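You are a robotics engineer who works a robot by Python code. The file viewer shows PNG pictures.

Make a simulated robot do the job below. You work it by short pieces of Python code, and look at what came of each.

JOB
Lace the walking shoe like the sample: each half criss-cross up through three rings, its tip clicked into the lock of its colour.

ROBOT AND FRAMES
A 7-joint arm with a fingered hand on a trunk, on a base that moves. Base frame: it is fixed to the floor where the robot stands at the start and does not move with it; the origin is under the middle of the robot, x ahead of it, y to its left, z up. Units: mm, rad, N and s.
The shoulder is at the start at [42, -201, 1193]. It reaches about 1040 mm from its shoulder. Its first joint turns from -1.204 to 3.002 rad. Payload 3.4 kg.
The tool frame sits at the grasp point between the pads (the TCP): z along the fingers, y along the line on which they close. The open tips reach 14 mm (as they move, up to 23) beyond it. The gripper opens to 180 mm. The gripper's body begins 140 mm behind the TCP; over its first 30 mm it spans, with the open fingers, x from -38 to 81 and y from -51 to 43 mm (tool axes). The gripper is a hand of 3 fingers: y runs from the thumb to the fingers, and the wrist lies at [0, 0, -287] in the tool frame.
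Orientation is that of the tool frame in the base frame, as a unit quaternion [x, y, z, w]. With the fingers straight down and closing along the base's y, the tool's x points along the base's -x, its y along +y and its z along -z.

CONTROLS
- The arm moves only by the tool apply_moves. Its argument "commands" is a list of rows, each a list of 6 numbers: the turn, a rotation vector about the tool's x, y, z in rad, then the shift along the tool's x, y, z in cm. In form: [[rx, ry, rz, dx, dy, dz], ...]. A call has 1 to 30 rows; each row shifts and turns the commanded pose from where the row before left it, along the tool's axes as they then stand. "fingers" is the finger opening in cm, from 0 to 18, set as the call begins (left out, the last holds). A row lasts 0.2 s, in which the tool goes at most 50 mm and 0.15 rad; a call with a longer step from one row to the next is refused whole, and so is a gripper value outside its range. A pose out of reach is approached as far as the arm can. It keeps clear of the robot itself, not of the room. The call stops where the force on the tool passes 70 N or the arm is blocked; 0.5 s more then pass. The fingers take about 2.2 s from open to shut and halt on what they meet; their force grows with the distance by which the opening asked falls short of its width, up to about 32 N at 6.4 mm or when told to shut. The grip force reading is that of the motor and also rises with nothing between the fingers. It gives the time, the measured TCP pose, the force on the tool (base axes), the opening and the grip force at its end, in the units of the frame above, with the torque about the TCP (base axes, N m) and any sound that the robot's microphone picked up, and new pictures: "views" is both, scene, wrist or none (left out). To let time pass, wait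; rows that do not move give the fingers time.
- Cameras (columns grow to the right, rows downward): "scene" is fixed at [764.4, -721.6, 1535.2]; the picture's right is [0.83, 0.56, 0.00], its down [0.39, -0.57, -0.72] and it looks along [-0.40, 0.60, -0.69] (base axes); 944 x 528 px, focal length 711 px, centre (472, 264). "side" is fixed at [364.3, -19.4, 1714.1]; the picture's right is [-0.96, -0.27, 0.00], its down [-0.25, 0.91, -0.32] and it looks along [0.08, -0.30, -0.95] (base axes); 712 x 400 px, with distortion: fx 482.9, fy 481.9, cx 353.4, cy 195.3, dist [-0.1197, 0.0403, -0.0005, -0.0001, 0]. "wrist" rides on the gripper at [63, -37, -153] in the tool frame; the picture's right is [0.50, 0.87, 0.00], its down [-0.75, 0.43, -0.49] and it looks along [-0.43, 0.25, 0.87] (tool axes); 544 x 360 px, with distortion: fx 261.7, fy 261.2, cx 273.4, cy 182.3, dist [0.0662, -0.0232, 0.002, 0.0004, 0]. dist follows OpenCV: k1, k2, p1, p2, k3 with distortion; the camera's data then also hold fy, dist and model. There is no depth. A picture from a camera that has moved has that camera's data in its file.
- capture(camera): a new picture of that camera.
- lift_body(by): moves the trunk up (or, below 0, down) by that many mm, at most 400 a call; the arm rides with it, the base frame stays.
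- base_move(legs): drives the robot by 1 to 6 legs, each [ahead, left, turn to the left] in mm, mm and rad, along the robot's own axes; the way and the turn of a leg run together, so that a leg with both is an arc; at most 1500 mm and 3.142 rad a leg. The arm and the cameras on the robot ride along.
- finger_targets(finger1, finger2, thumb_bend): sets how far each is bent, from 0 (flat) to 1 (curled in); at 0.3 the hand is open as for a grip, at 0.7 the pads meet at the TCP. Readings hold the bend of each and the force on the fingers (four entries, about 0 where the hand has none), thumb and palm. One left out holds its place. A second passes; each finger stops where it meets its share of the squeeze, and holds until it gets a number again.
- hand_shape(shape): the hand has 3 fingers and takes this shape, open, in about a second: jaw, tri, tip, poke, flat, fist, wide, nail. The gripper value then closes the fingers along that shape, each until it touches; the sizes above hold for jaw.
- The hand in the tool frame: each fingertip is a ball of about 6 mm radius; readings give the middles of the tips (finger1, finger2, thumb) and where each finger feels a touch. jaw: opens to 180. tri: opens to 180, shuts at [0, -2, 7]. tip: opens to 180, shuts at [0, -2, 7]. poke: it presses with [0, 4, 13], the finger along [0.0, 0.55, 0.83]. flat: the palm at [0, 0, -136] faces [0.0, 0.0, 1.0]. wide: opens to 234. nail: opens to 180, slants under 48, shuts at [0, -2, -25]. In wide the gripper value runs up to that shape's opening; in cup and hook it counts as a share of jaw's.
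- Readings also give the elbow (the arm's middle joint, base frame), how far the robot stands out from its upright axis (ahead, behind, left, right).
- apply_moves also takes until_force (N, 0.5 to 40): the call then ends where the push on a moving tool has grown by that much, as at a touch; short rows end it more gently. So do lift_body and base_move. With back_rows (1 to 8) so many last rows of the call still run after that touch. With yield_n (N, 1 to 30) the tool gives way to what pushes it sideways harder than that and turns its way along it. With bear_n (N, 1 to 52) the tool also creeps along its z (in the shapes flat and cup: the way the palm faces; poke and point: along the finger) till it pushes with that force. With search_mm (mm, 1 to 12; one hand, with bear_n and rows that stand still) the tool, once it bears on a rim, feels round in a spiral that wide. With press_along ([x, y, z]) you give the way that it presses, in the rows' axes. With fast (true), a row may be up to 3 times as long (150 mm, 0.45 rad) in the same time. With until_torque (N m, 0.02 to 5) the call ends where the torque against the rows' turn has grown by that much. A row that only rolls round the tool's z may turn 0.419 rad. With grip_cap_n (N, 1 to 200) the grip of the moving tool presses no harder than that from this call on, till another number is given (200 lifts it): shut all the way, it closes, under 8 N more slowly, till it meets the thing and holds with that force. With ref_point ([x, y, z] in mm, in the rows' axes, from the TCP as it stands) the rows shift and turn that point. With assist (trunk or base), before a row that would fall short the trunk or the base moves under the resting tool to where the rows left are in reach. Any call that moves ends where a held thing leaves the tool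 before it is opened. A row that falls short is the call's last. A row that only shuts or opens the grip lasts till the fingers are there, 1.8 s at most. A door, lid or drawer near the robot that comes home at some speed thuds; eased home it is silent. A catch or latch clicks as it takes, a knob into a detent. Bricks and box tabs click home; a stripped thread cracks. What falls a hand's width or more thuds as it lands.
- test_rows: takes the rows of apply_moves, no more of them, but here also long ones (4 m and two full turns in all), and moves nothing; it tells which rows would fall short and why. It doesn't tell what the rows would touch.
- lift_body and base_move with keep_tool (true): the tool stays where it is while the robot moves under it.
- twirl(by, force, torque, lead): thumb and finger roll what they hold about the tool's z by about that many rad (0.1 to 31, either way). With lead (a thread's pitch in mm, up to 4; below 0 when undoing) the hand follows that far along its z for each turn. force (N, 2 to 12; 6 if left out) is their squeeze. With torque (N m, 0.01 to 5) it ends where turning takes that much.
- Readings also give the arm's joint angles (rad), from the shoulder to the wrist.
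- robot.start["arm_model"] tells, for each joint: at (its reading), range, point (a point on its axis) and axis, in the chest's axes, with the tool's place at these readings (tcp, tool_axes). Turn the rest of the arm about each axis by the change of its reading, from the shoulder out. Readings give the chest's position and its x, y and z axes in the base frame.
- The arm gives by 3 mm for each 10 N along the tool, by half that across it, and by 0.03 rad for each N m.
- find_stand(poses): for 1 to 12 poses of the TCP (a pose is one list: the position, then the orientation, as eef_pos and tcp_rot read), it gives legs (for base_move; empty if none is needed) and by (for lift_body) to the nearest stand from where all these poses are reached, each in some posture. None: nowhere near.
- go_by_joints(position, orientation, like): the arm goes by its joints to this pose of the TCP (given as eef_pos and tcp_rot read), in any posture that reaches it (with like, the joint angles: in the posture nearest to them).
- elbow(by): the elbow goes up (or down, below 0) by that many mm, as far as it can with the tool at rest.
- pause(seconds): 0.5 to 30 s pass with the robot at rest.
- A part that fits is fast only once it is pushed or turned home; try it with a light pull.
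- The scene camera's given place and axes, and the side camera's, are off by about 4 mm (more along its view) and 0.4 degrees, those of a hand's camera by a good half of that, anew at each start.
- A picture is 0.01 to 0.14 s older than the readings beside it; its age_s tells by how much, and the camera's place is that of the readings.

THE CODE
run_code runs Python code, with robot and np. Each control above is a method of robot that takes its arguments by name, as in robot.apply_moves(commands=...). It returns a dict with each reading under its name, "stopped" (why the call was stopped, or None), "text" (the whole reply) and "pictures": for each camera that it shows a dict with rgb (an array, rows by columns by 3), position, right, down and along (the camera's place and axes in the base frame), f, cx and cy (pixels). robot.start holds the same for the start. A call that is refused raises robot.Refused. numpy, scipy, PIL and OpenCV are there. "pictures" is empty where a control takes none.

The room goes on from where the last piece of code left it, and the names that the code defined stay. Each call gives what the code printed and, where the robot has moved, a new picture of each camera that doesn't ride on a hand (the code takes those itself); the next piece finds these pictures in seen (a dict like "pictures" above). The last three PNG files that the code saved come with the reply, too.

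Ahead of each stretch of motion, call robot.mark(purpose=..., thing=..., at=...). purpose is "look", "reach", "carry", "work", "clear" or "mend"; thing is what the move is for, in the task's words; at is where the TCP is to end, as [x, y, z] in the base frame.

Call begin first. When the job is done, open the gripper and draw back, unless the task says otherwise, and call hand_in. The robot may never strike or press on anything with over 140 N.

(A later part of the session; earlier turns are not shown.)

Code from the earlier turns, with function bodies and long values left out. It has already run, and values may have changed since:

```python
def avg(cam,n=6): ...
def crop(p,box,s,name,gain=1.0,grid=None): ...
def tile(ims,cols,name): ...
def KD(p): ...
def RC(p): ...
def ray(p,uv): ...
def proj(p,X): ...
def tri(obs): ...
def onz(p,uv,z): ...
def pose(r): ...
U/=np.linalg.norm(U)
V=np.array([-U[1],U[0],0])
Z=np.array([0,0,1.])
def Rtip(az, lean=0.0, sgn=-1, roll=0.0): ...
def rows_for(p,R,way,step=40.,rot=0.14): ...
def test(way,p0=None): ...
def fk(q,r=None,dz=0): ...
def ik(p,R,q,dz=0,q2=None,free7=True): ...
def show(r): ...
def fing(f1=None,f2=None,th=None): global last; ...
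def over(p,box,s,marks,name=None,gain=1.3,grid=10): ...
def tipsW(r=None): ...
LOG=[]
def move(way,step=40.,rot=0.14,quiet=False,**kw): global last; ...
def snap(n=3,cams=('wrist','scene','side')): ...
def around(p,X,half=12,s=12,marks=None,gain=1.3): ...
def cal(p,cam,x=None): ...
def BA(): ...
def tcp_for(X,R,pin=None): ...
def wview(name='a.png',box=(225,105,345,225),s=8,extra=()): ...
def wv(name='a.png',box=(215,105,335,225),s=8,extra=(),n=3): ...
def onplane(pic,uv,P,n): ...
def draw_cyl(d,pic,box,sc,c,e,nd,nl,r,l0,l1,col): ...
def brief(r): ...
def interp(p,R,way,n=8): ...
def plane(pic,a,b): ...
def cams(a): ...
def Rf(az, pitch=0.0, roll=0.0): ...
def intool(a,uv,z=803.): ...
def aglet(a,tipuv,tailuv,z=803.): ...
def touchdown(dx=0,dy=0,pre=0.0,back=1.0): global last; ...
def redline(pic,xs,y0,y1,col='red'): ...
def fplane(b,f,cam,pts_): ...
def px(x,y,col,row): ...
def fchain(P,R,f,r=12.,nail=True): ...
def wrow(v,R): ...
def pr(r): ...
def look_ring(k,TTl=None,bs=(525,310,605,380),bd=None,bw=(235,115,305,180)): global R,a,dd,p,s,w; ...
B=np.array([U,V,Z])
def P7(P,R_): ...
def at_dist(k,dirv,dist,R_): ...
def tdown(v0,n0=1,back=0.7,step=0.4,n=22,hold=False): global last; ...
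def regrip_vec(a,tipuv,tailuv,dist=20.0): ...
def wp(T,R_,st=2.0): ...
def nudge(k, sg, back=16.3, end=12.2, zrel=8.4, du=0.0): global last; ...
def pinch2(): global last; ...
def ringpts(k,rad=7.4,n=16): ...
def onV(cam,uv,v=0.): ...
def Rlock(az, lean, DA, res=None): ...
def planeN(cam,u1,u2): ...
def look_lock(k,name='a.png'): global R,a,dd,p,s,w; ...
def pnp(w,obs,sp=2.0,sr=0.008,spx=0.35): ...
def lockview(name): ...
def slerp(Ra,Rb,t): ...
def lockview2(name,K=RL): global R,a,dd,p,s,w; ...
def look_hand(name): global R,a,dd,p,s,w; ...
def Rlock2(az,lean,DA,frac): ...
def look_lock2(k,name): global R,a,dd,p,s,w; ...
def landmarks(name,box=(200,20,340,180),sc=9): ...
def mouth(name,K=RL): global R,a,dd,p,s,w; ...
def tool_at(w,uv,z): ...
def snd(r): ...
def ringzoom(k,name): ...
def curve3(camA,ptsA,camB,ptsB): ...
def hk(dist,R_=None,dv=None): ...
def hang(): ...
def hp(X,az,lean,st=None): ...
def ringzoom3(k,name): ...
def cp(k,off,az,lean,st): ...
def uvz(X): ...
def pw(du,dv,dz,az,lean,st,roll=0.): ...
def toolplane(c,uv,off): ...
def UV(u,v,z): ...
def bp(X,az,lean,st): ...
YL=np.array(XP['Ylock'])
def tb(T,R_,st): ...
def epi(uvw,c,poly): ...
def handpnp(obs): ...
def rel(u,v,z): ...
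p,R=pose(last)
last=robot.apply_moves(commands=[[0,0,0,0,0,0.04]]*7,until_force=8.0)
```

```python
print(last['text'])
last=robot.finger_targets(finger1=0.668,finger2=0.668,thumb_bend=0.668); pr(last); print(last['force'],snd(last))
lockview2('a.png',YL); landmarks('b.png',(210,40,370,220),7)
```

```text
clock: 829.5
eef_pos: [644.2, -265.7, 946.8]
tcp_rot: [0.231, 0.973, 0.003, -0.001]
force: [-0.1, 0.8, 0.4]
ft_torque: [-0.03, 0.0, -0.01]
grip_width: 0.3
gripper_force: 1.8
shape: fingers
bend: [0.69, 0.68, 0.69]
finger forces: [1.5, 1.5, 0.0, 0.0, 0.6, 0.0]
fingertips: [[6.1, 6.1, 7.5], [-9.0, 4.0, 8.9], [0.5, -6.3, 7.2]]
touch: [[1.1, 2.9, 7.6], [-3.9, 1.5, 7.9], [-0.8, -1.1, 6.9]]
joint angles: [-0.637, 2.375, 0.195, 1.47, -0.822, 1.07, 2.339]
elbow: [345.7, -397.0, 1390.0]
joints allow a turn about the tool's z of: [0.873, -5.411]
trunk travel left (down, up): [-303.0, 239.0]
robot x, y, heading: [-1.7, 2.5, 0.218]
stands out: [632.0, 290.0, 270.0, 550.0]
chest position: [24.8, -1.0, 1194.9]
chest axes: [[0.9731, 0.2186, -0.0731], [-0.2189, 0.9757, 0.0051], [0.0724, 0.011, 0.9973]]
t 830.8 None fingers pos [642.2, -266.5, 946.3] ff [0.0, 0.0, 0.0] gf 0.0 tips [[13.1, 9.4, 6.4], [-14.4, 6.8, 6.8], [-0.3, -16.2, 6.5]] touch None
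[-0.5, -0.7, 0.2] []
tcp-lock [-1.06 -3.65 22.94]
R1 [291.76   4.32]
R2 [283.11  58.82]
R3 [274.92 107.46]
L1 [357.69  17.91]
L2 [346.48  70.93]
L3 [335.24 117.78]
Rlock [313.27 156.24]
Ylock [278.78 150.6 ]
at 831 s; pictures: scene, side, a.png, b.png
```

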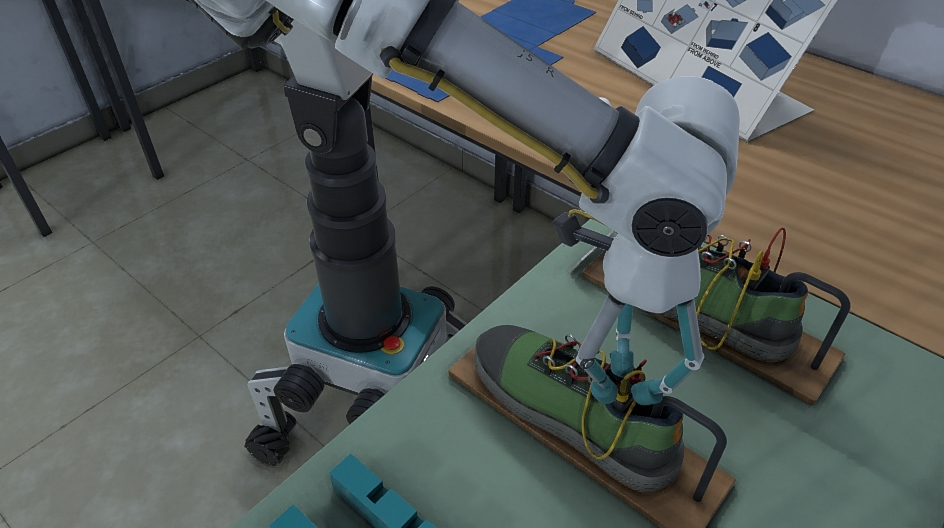

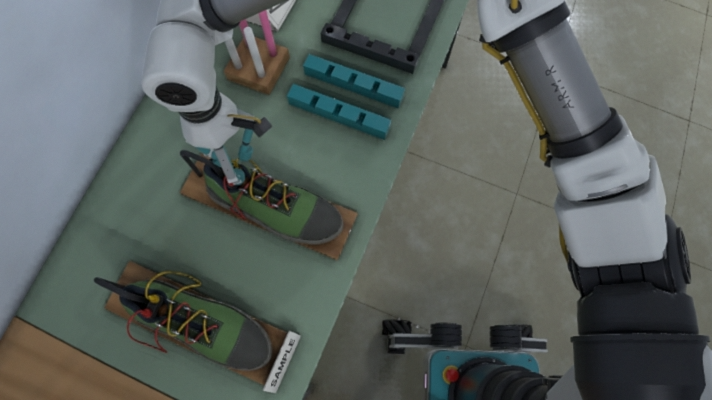

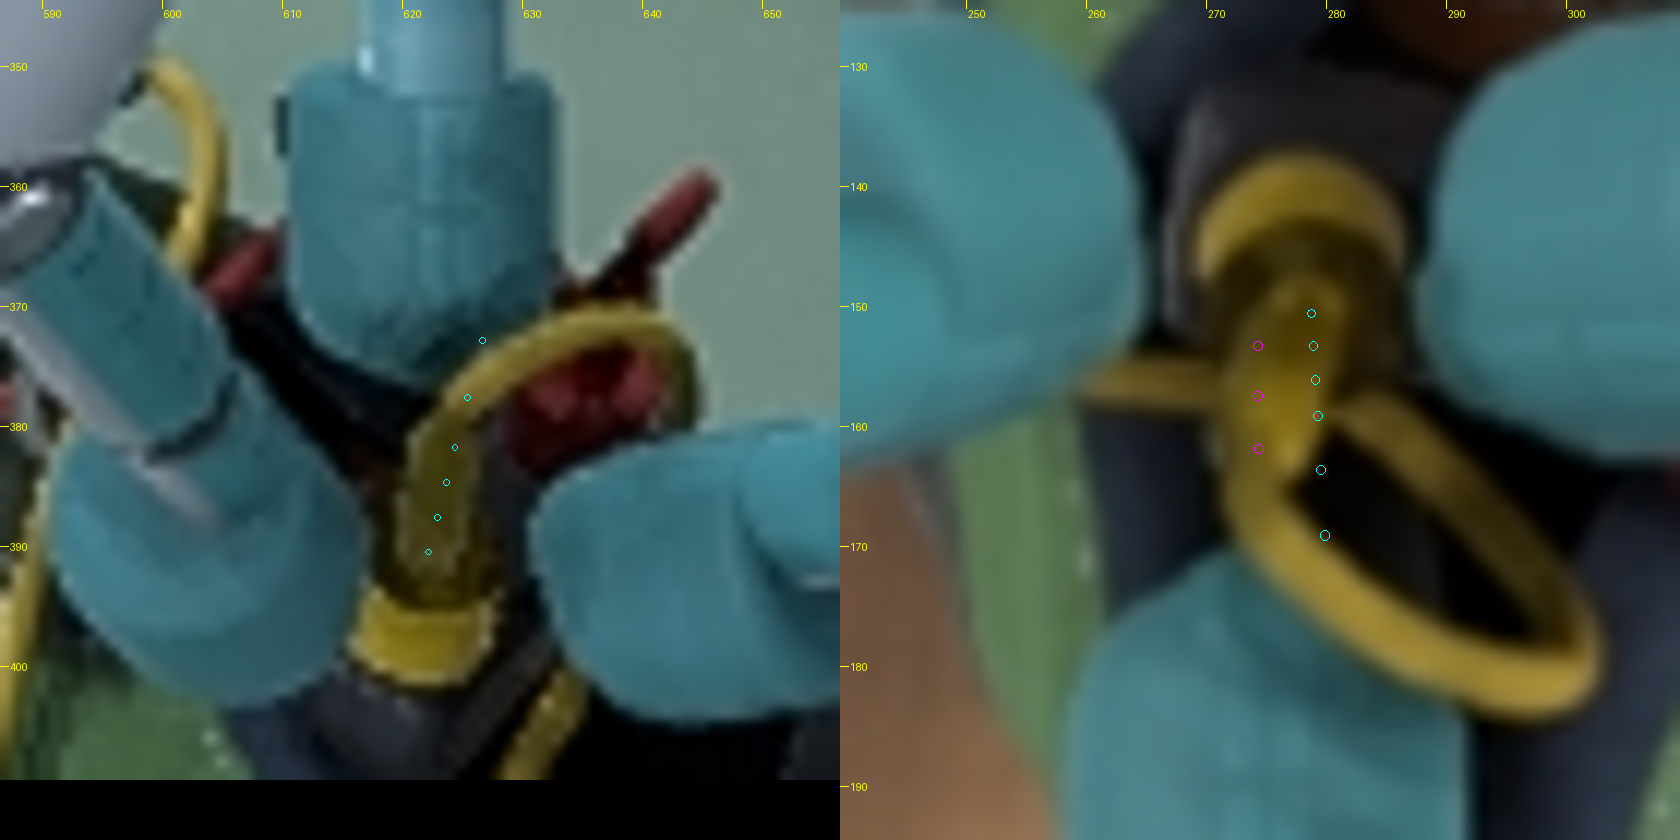

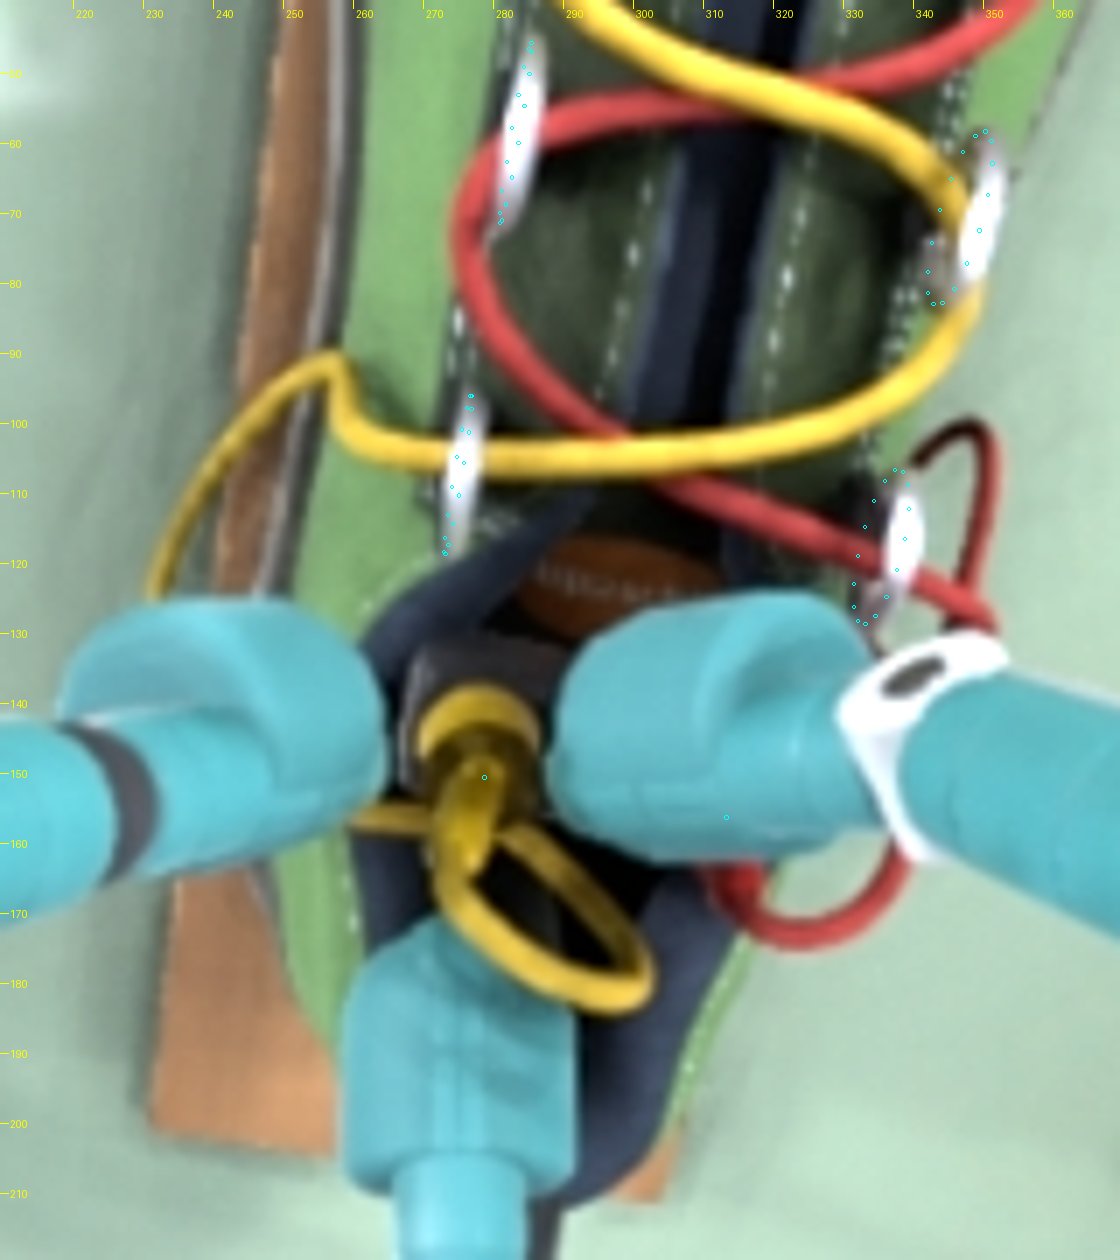

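```python
c,Pt,Rc=handpnp({'R2':(283.3,59),'R3':(275.1,107.3),'L2':(347.2,71.2),'L3':(336,118),'Ylock':(278.2,150.0)})
a=snap(16); w,s,dd=cams(a)
tile([crop(a['scene'],(610,368,636,404),24,None,2.6,2),crop(a['wrist'],(264,134,294,172),22.7,None,2.0,2)],2,'a.png')
for sc,wr in [((623.3,381.7),(274.7,162)),((623.4,381.0),(274.6,163))]:
    X,res=tri([(c,np.array(wr)),(s,np.array(sc))]); print('tail',B@(X-YL),res)
```

```text
shift [-0.2   0.33 -0.25] rot [-0.22 -0.11  0.3 ] res [ 0.3 -0.4 -0.  -0.  -0.2 -0.1 -0.6  0.   0.5  0.5]
tcp by pnp [-0.3  -2.57 22.67] read [-1.06 -3.65 22.94]
tail [ 0.46 -3.25 19.06] [array([-0.37, -0.5 ]), array([ 0.38, -0.13])]
tail [ 0.5  -3.36 20.43] [array([-0.44, -0.59]), array([ 0.46, -0.15])]
at 831 s; pictures: a.png
```

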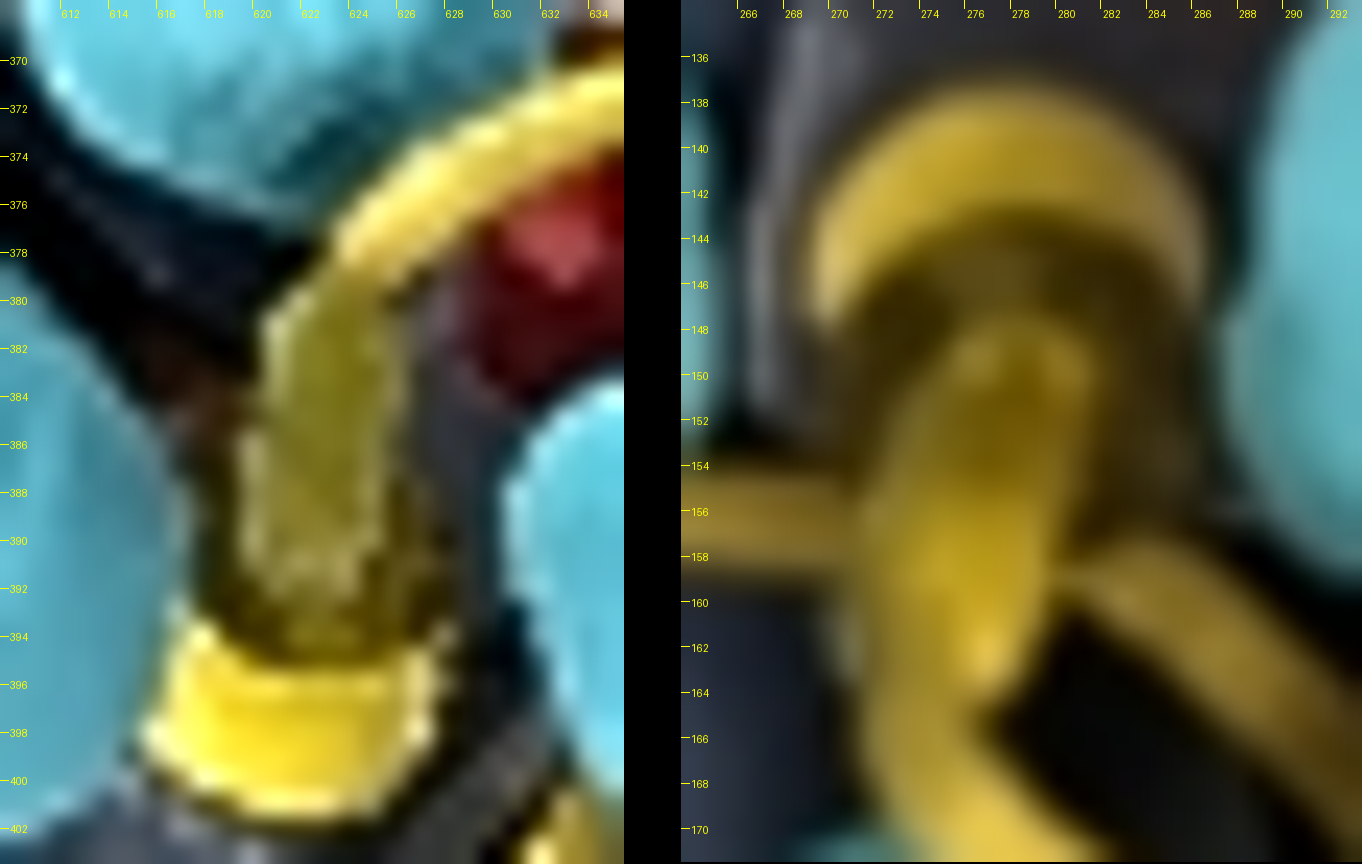

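```python
for X,e in curve3(c,[(274.3,166),(277,171.5),(283,177),(290,180.8),(297,182),(301,178),(295,168),(286,160)],s,[(623.3,381.5),(624.8,377.5),(628,374.5),(632,372.3),(637,371),(641.5,372),(643.7,376),(643.5,381),(640,392),(634,402)]): print(np.round(B@(X-YL),1),np.round(Rc.T@(X-Pt),1),round(e,2))
for i in range(186,191):
    r=LOG[i]['r']; print(i,r['fingertips'],r['finger forces'],r['grip_width'],r['gripper_force'],r['force'])
for o in LOG[-7:]:
    r=o['r']; print(r['clock'],r['fingertips'],r['finger forces'],r['grip_width'],r['gripper_force'],r['force'])
```

```text
[15.5 -0.3 -5.5] [-14.1   7.3  28.2] 0.01
[ 2.  -1.3 29.8] [-1.8  2.  -7.1] 0.02
[ 4.2  2.9 31.7] [-2.5  6.7 -9. ] 0.01
[15.2 10.8 14.9] [-10.1  17.7   7.8] 0.03
[12.8 15.  19.5] [-6.5 20.9  3.3] 0.01
[11.9 18.1 14.4] [-4.6 23.5  8.4] 0.01
[ 1.4 10.8 21.7] [ 2.8 13.2  1. ] 0.0
[ 12.9   8.7 -14.4] [-8.6 14.9 37.1] 0.01
186 [[12.1, 6.8, 6.4], [-11.5, 6.5, 7.2], [0.2, -12.5, 7.5]] [0.0, 0.1, 0.0, 0.0, 0.0, 0.0] 8.2 0.2 [-0.1, 1.2, -0.3]
187 [[7.3, 4.1, 7.5], [-6.6, 3.9, 6.6], [0.1, -6.1, 6.8]] [0.0, 0.1, 0.1, 0.0, 1.0, 0.1] 0.0 0.4 [0.2, -0.5, -0.1]
188 [[5.4, 4.2, 6.6], [-5.7, 2.8, 7.5], [-0.1, -7.4, 8.2]] [1.4, 1.0, 0.0, 0.1, 1.6, 0.0] 0.0 2.6 [-0.7, -0.7, 1.0]
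189 [[5.4, 6.4, 8.2], [-6.8, 5.5, 7.0], [0.3, -4.5, 8.1]] [2.3, 1.3, 0.0, 0.1, 2.6, 0.0] 0.0 2.3 [0.0, -0.3, 6.9]
190 [[5.4, 6.4, 8.2], [-7.2, 4.7, 7.6], [0.3, -4.5, 8.1]] [2.4, 1.5, 0.1, 0.1, 2.3, 0.0] 0.0 2.9 [0.4, -1.1, 4.1]
822.4 [[10.8, 7.6, 7.1], [-11.4, 6.6, 6.7], [0.2, -13.1, 7.0]] [0.0, 0.0, 0.0, 0.0, 0.0, 0.0] 7.9 0.1 [0.1, -0.1, -0.5]
824.1 [[7.3, 4.3, 7.0], [-8.1, 3.9, 7.1], [0.1, -7.8, 6.3]] [0.4, 0.1, 0.0, 0.0, 0.3, 0.0] 0.3 0.1 [-1.0, 0.7, 1.3]
825.6 [[6.6, 3.7, 7.1], [-5.1, 3.7, 7.5], [0.0, -7.4, 8.5]] [2.0, 1.3, 0.1, 0.1, 0.9, 0.1] 0.3 2.9 [-0.2, 1.0, 2.6]
827.4 [[4.5, 3.0, 7.1], [-6.6, 3.2, 7.8], [0.7, -7.8, 6.9]] [2.5, 3.1, 0.1, 0.1, 0.9, 0.0] 0.3 3.0 [0.4, 0.2, 5.3]
829.5 [[6.1, 6.1, 7.5], [-9.0, 4.0, 8.9], [0.5, -6.3, 7.2]] [1.5, 1.5, 0.0, 0.0, 0.6, 0.0] 0.3 1.8 [-0.1, 0.8, 0.4]
830.8 [[13.1, 9.4, 6.4], [-14.4, 6.8, 6.8], [-0.3, -16.2, 6.5]] [0.0, 0.0, 0.0, 0.1, 0.0, 0.0] 12.2 0.0 [-0.5, -0.7, 0.2]
830.8 [[13.1, 9.4, 6.4], [-14.4, 6.8, 6.8], [-0.3, -16.2, 6.5]] [0.0, 0.0, 0.0, 0.1, 0.0, 0.0] 12.2 0.0 [-0.5, -0.7, 0.2]
at 831 s; pictures: none, as the robot has not moved
```

```python
robot.mark(purpose='mend',thing='tail of the yellow lace tip, to click it home',at=[float(x) for x in YL+Z*32-V*2.8])
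last=robot.apply_moves(commands=[[0,0,0,-0.04,0,-0.5],[0,0,0,-0.03,0,-0.45]]); pr(last)
last=robot.finger_targets(finger1=0.70,finger2=0.70,thumb_bend=0.703); pr(last); print(last['finger forces'],last['force'])
lockview2('a.png',YL)
```

```text
t 831.6 None fingers pos [643.0, -266.0, 954.9] ff [0.0, 0.1, 0.0] gf 0.2 tips [[12.2, 8.4, 7.4], [-14.4, 6.8, 6.8], [-0.3, -16.2, 6.5]] touch None
t 832.5 None fingers pos [643.0, -266.0, 954.9] ff [0.0, 0.1, 0.0] gf 0.0 tips [[5.3, 3.4, 7.8], [-7.3, 3.8, 6.4], [0.1, -8.4, 8.1]] touch None
[0.0, 0.1, 0.0, 0.1, 0.1, 0.1] [-0.2, -0.5, 0.8]
tcp-lock [-0.33 -3.05 31.54]
at 833 s; pictures: scene, side, a.png
```

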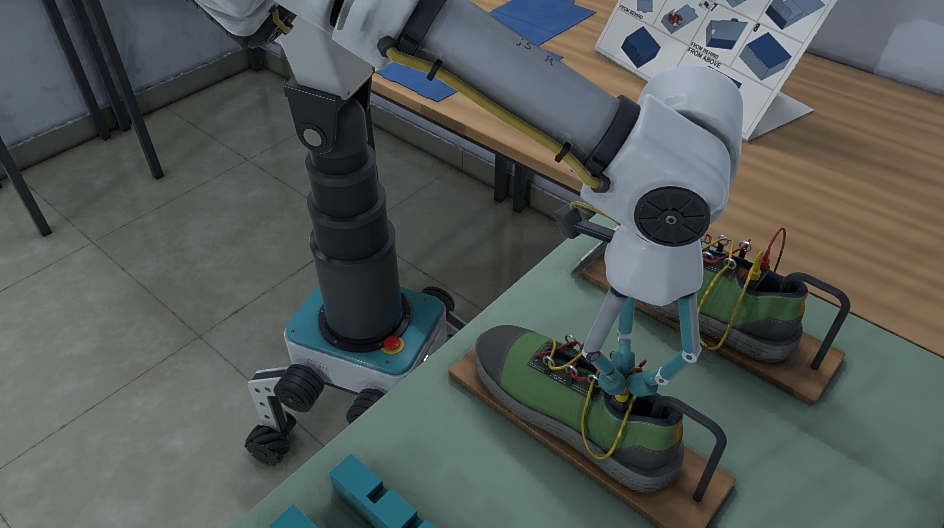

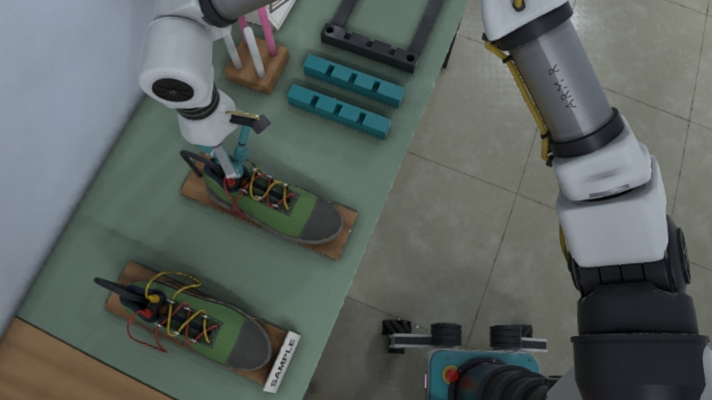

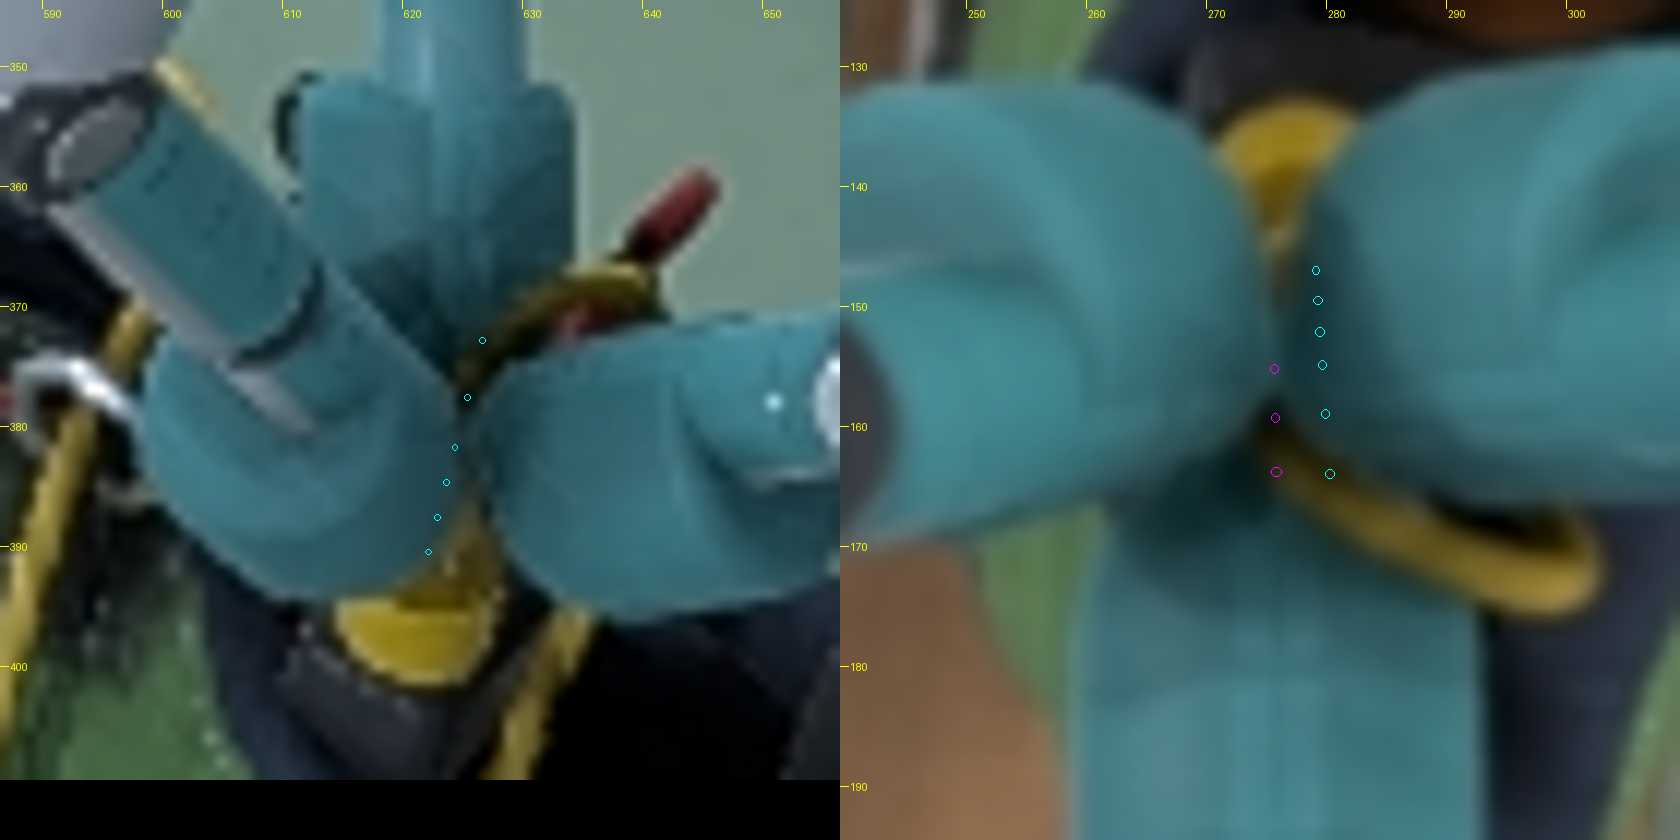

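```python
p,R=pose(last)
last=robot.apply_moves(commands=[wrow(V*0.5-Z*0.8,R)]+[wrow((U*0.3+V*3.1-Z*1.2)/3,R)]*3,until_force=4.0); pr(last); print(last['finger forces'],last['force'],snd(last))
last=robot.finger_targets(finger1=0.70,finger2=0.70,thumb_bend=0.705); pr(last); print(last['finger forces'],last['force'])
lockview2('a.png',YL); landmarks('b.png',(210,40,370,220),7)
```

```text
t 834.5 None fingers pos [645.6, -262.6, 954.1] ff [0.4, 0.4, 0.0] gf 1.6 tips [[5.7, 3.9, 6.5], [-6.5, 4.9, 6.7], [0.4, -5.7, 6.8]] touch [[0.9, 1.0, 8.4], [-1.7, 1.9, 9.8], [-1.4, -0.4, 9.8]]
[0.4, 0.4, 0.0, 0.1, 1.5, 0.1] [0.2, 0.0, 1.1] []
t 836.2 None fingers pos [645.6, -262.5, 954.2] ff [1.2, 0.9, 0.1] gf 1.9 tips [[6.3, 2.1, 8.6], [-4.8, 3.7, 7.0], [0.4, -7.1, 8.5]] touch [[2.2, 0.5, 10.1], [-1.4, 1.2, 10.6], [-0.7, -2.3, 10.4]]
[1.2, 0.9, 0.1, 0.0, 1.6, 0.0] [0.0, 0.2, 1.0]
tcp-lock [ 1.82  0.74 30.84]
R1 [285.14   3.57]
R2 [277.02  56.32]
R3 [269.3  103.57]
L1 [348.94  16.89]
L2 [338.42  68.23]
L3 [327.87 113.77]
Rlock [307.01 151.41]
Ylock [273.45 145.82]
at 836 s; pictures: scene, side, a.png, b.png
```

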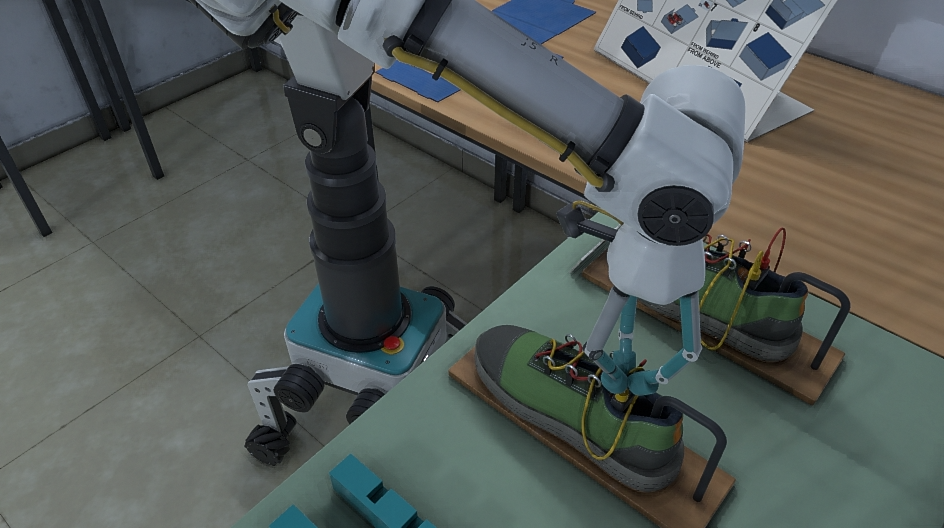

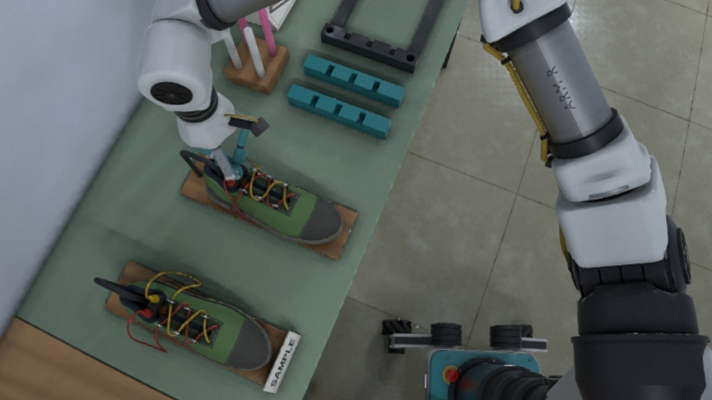

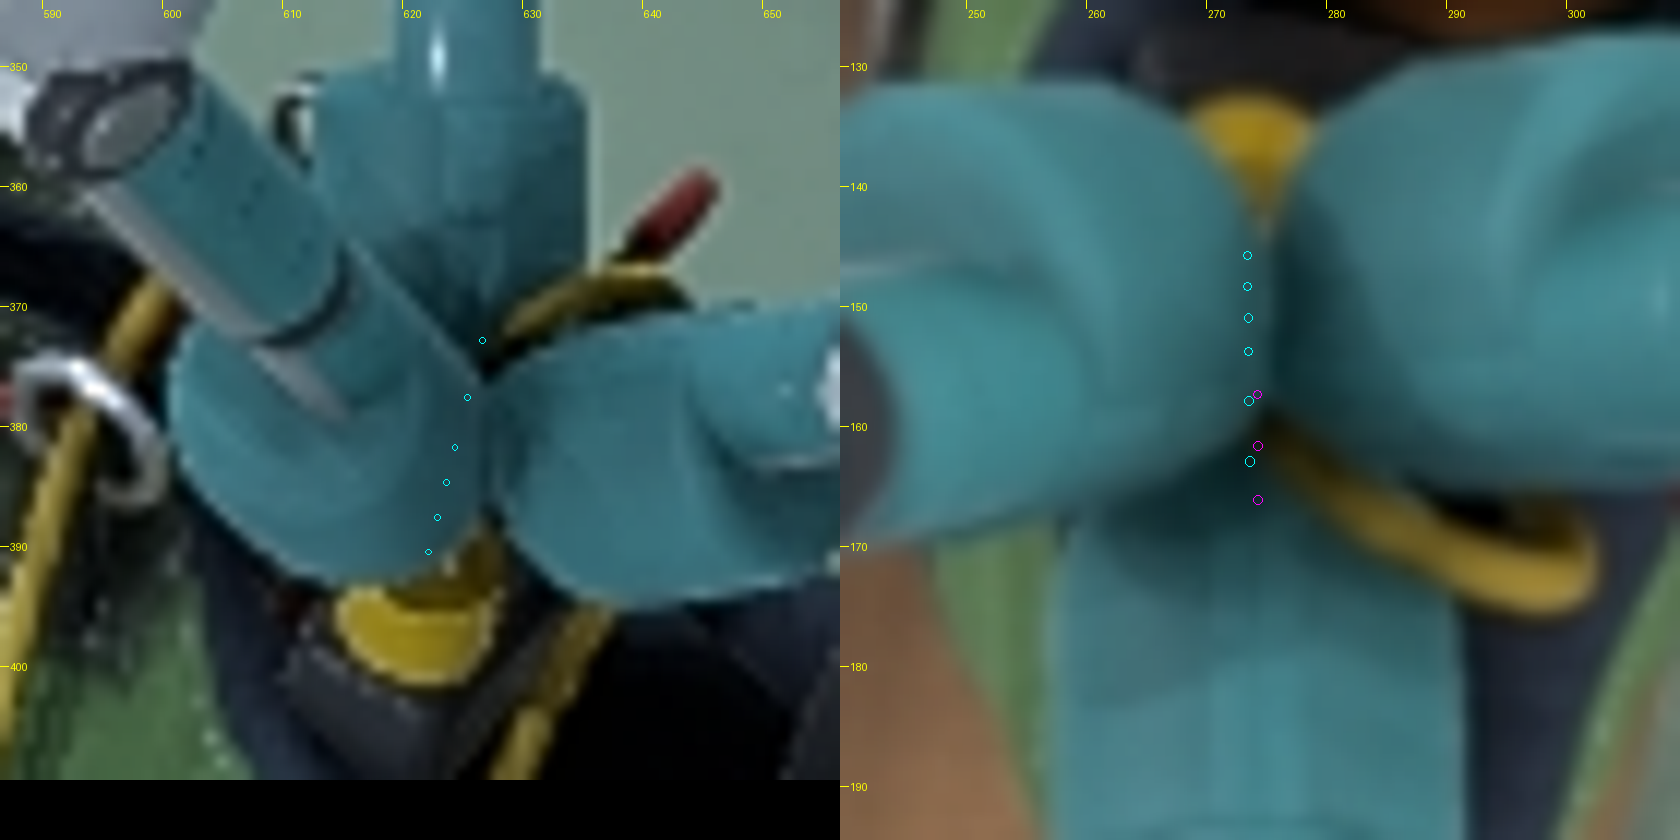

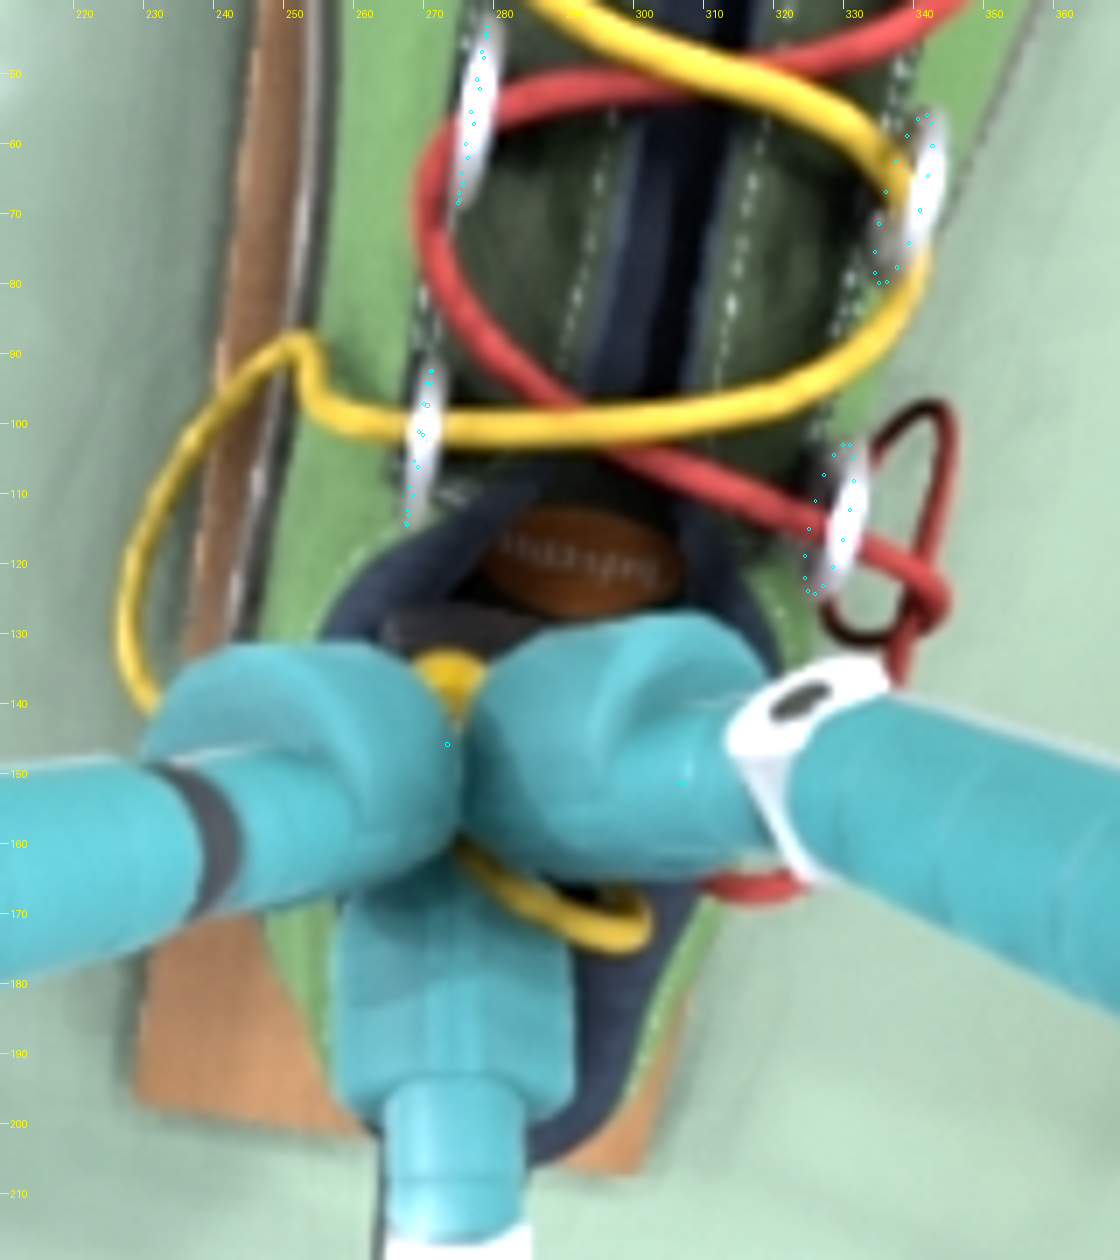

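```python
p,R=pose(last)
robot.mark(purpose='work',thing='click the yellow lace tip into its lock',at=[float(x) for x in YL+Z*24.5])
last=robot.apply_moves(commands=[wrow(-U*0.7-V*0.2-Z*0.3,R)]+[wrow(-Z*0.85,R)]*5,until_force=10.0); pr(last); print(last['finger forces'],last['force'],snd(last))
if not snd(last) and last['force'][2]>5.5 and last.get('touch') and all(t is not None and t[2]>9.0 for t in last['touch']):
    cy=np.mean([t[1] for t in last['touch']]); cx=np.mean([t[0] for t in last['touch']]); print('centre',cx,cy)
    dy=-min(2.0,max(0.,cy+0.3))
    last=robot.apply_moves(commands=[[0,0,0,0,dy/40,0.075]]*4,until_force=8.0); pr(last); print(last['finger forces'],last['force'],snd(last))
lockview2('a.png',YL)
```

```text
t 838.1 None fingers pos [644.3, -262.5, 951.1] ff [1.5, 1.4, 0.0] gf 2.1 tips [[7.8, 3.5, 8.6], [-7.4, 3.9, 7.9], [-0.1, -7.2, 7.0]] touch [[1.7, 1.3, 9.2], [-2.7, 2.2, 9.8], [-0.1, -1.7, 9.0]]
[1.5, 1.4, 0.0, 0.0, 1.6, 0.0] [1.2, -0.5, 4.6] []
tcp-lock [ 0.53  0.58 27.74]
at 838 s; pictures: scene, side, a.png
```

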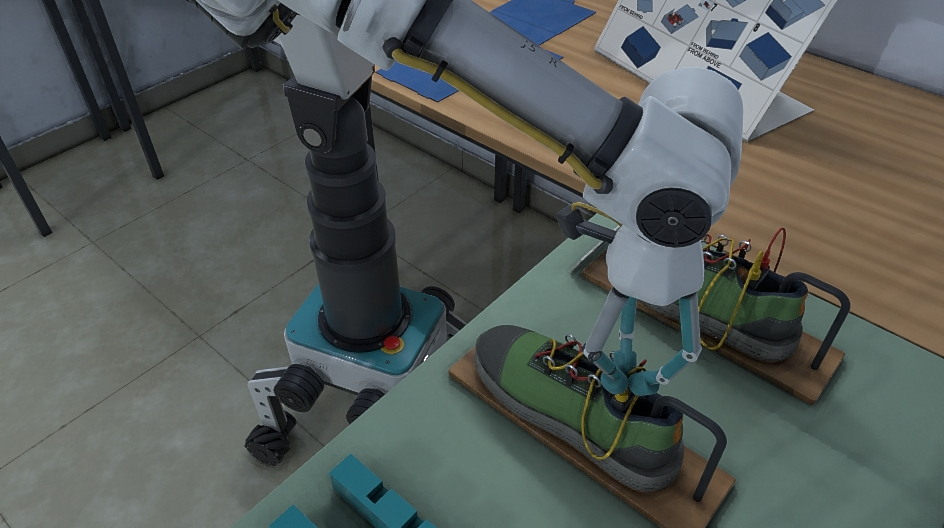

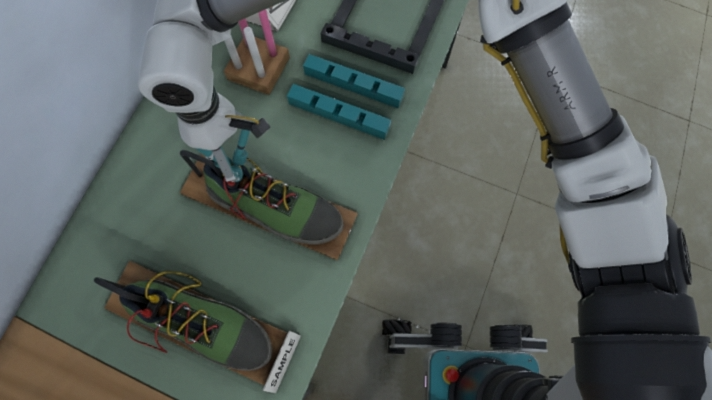

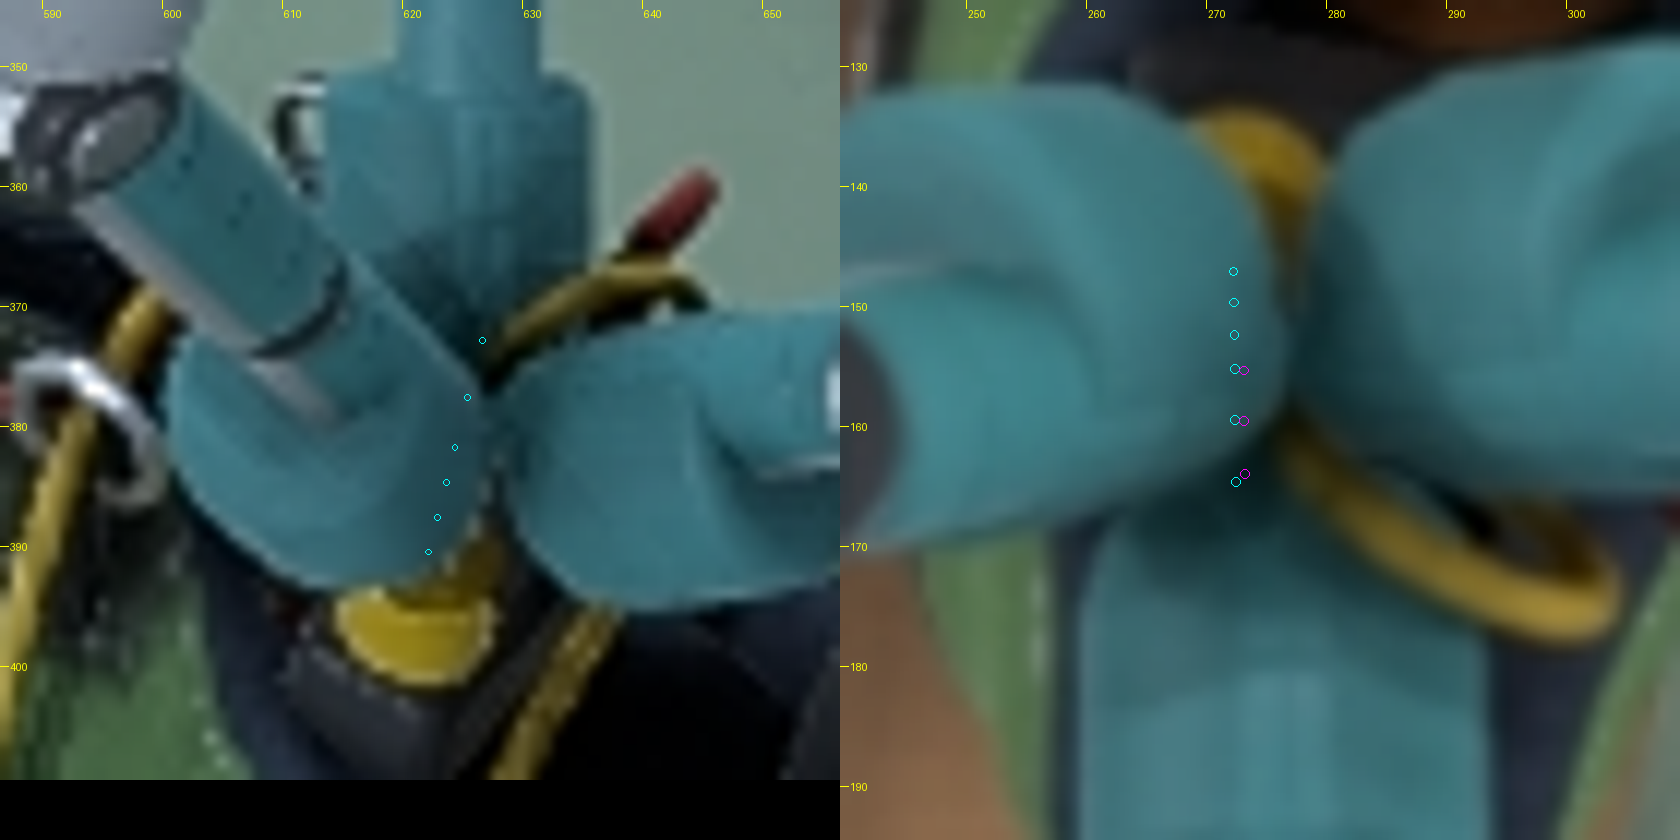

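```python
last=robot.finger_targets(finger1=0.706,finger2=0.706,thumb_bend=0.710); pr(last); print(last['finger forces'],last['force'],snd(last))
lockview2('a.png',YL)
```

```text
t 839.1 None fingers pos [644.4, -262.5, 950.7] ff [3.4, 3.6, 0.0] gf 5.2 tips [[7.8, 3.5, 8.6], [-7.4, 3.9, 7.9], [-0.1, -4.8, 7.4]] touch [[3.3, 1.8, 9.1], [-2.9, 1.7, 9.0], [-0.6, -1.3, 8.6]]
[3.4, 3.6, 0.0, 0.0, 3.9, 0.1] [-0.9, -0.2, 3.3] []
tcp-lock [ 0.63  0.59 27.34]
at 839 s; pictures: scene, side, a.png
```

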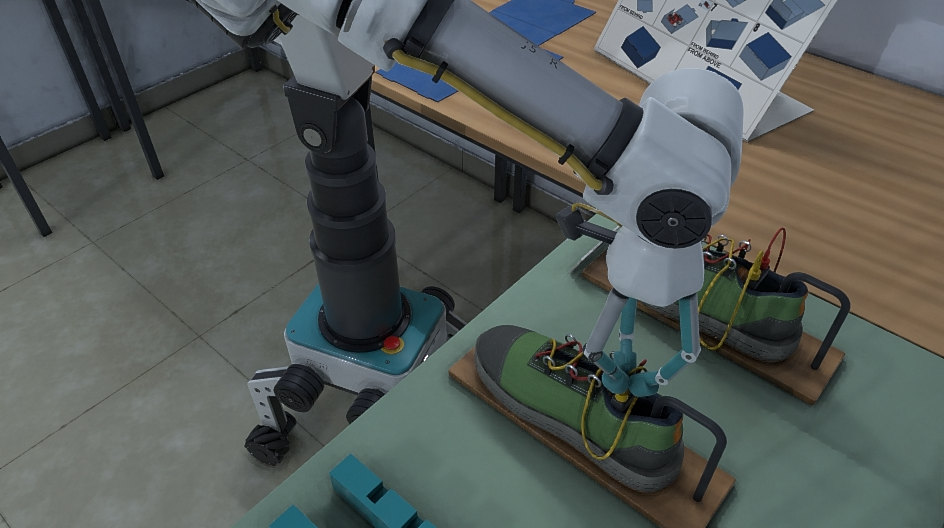

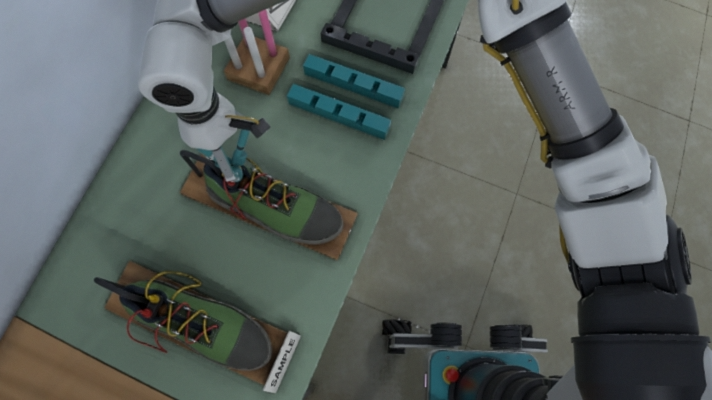

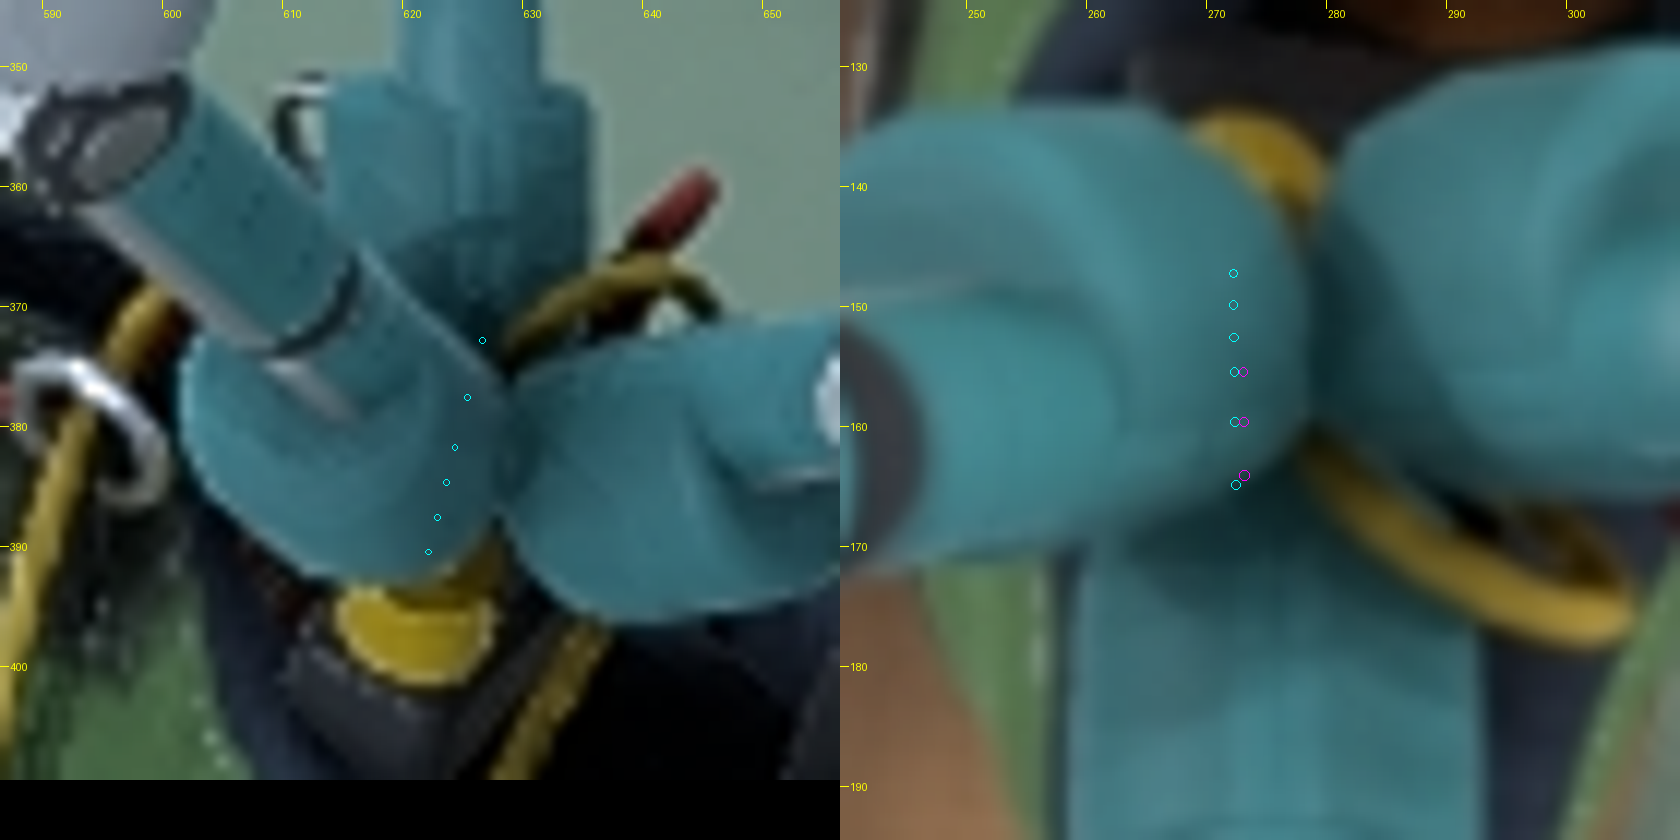

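```python
last=robot.apply_moves(commands=[[0,0,0,-0.03,-0.062,0.025]]*4,until_force=8.0); pr(last); print(last['finger forces'],last['force'],snd(last))
lockview2('a.png',YL)
```

```text
t 840.3 None fingers pos [643.3, -264.3, 951.7] ff [4.3, 3.3, 0.0] gf 5.9 tips [[7.8, 3.5, 8.6], [-6.8, 3.4, 8.3], [-0.1, -4.8, 7.4]] touch [[2.9, 1.8, 9.2], [-3.2, 1.9, 9.1], [0.3, 0.1, 9.3]]
[4.3, 3.3, 0.0, 0.0, 4.2, 0.0] [-0.8, 0.2, 5.3] []
tcp-lock [-0.24 -1.33 28.34]
at 840 s; pictures: scene, side, a.png
```

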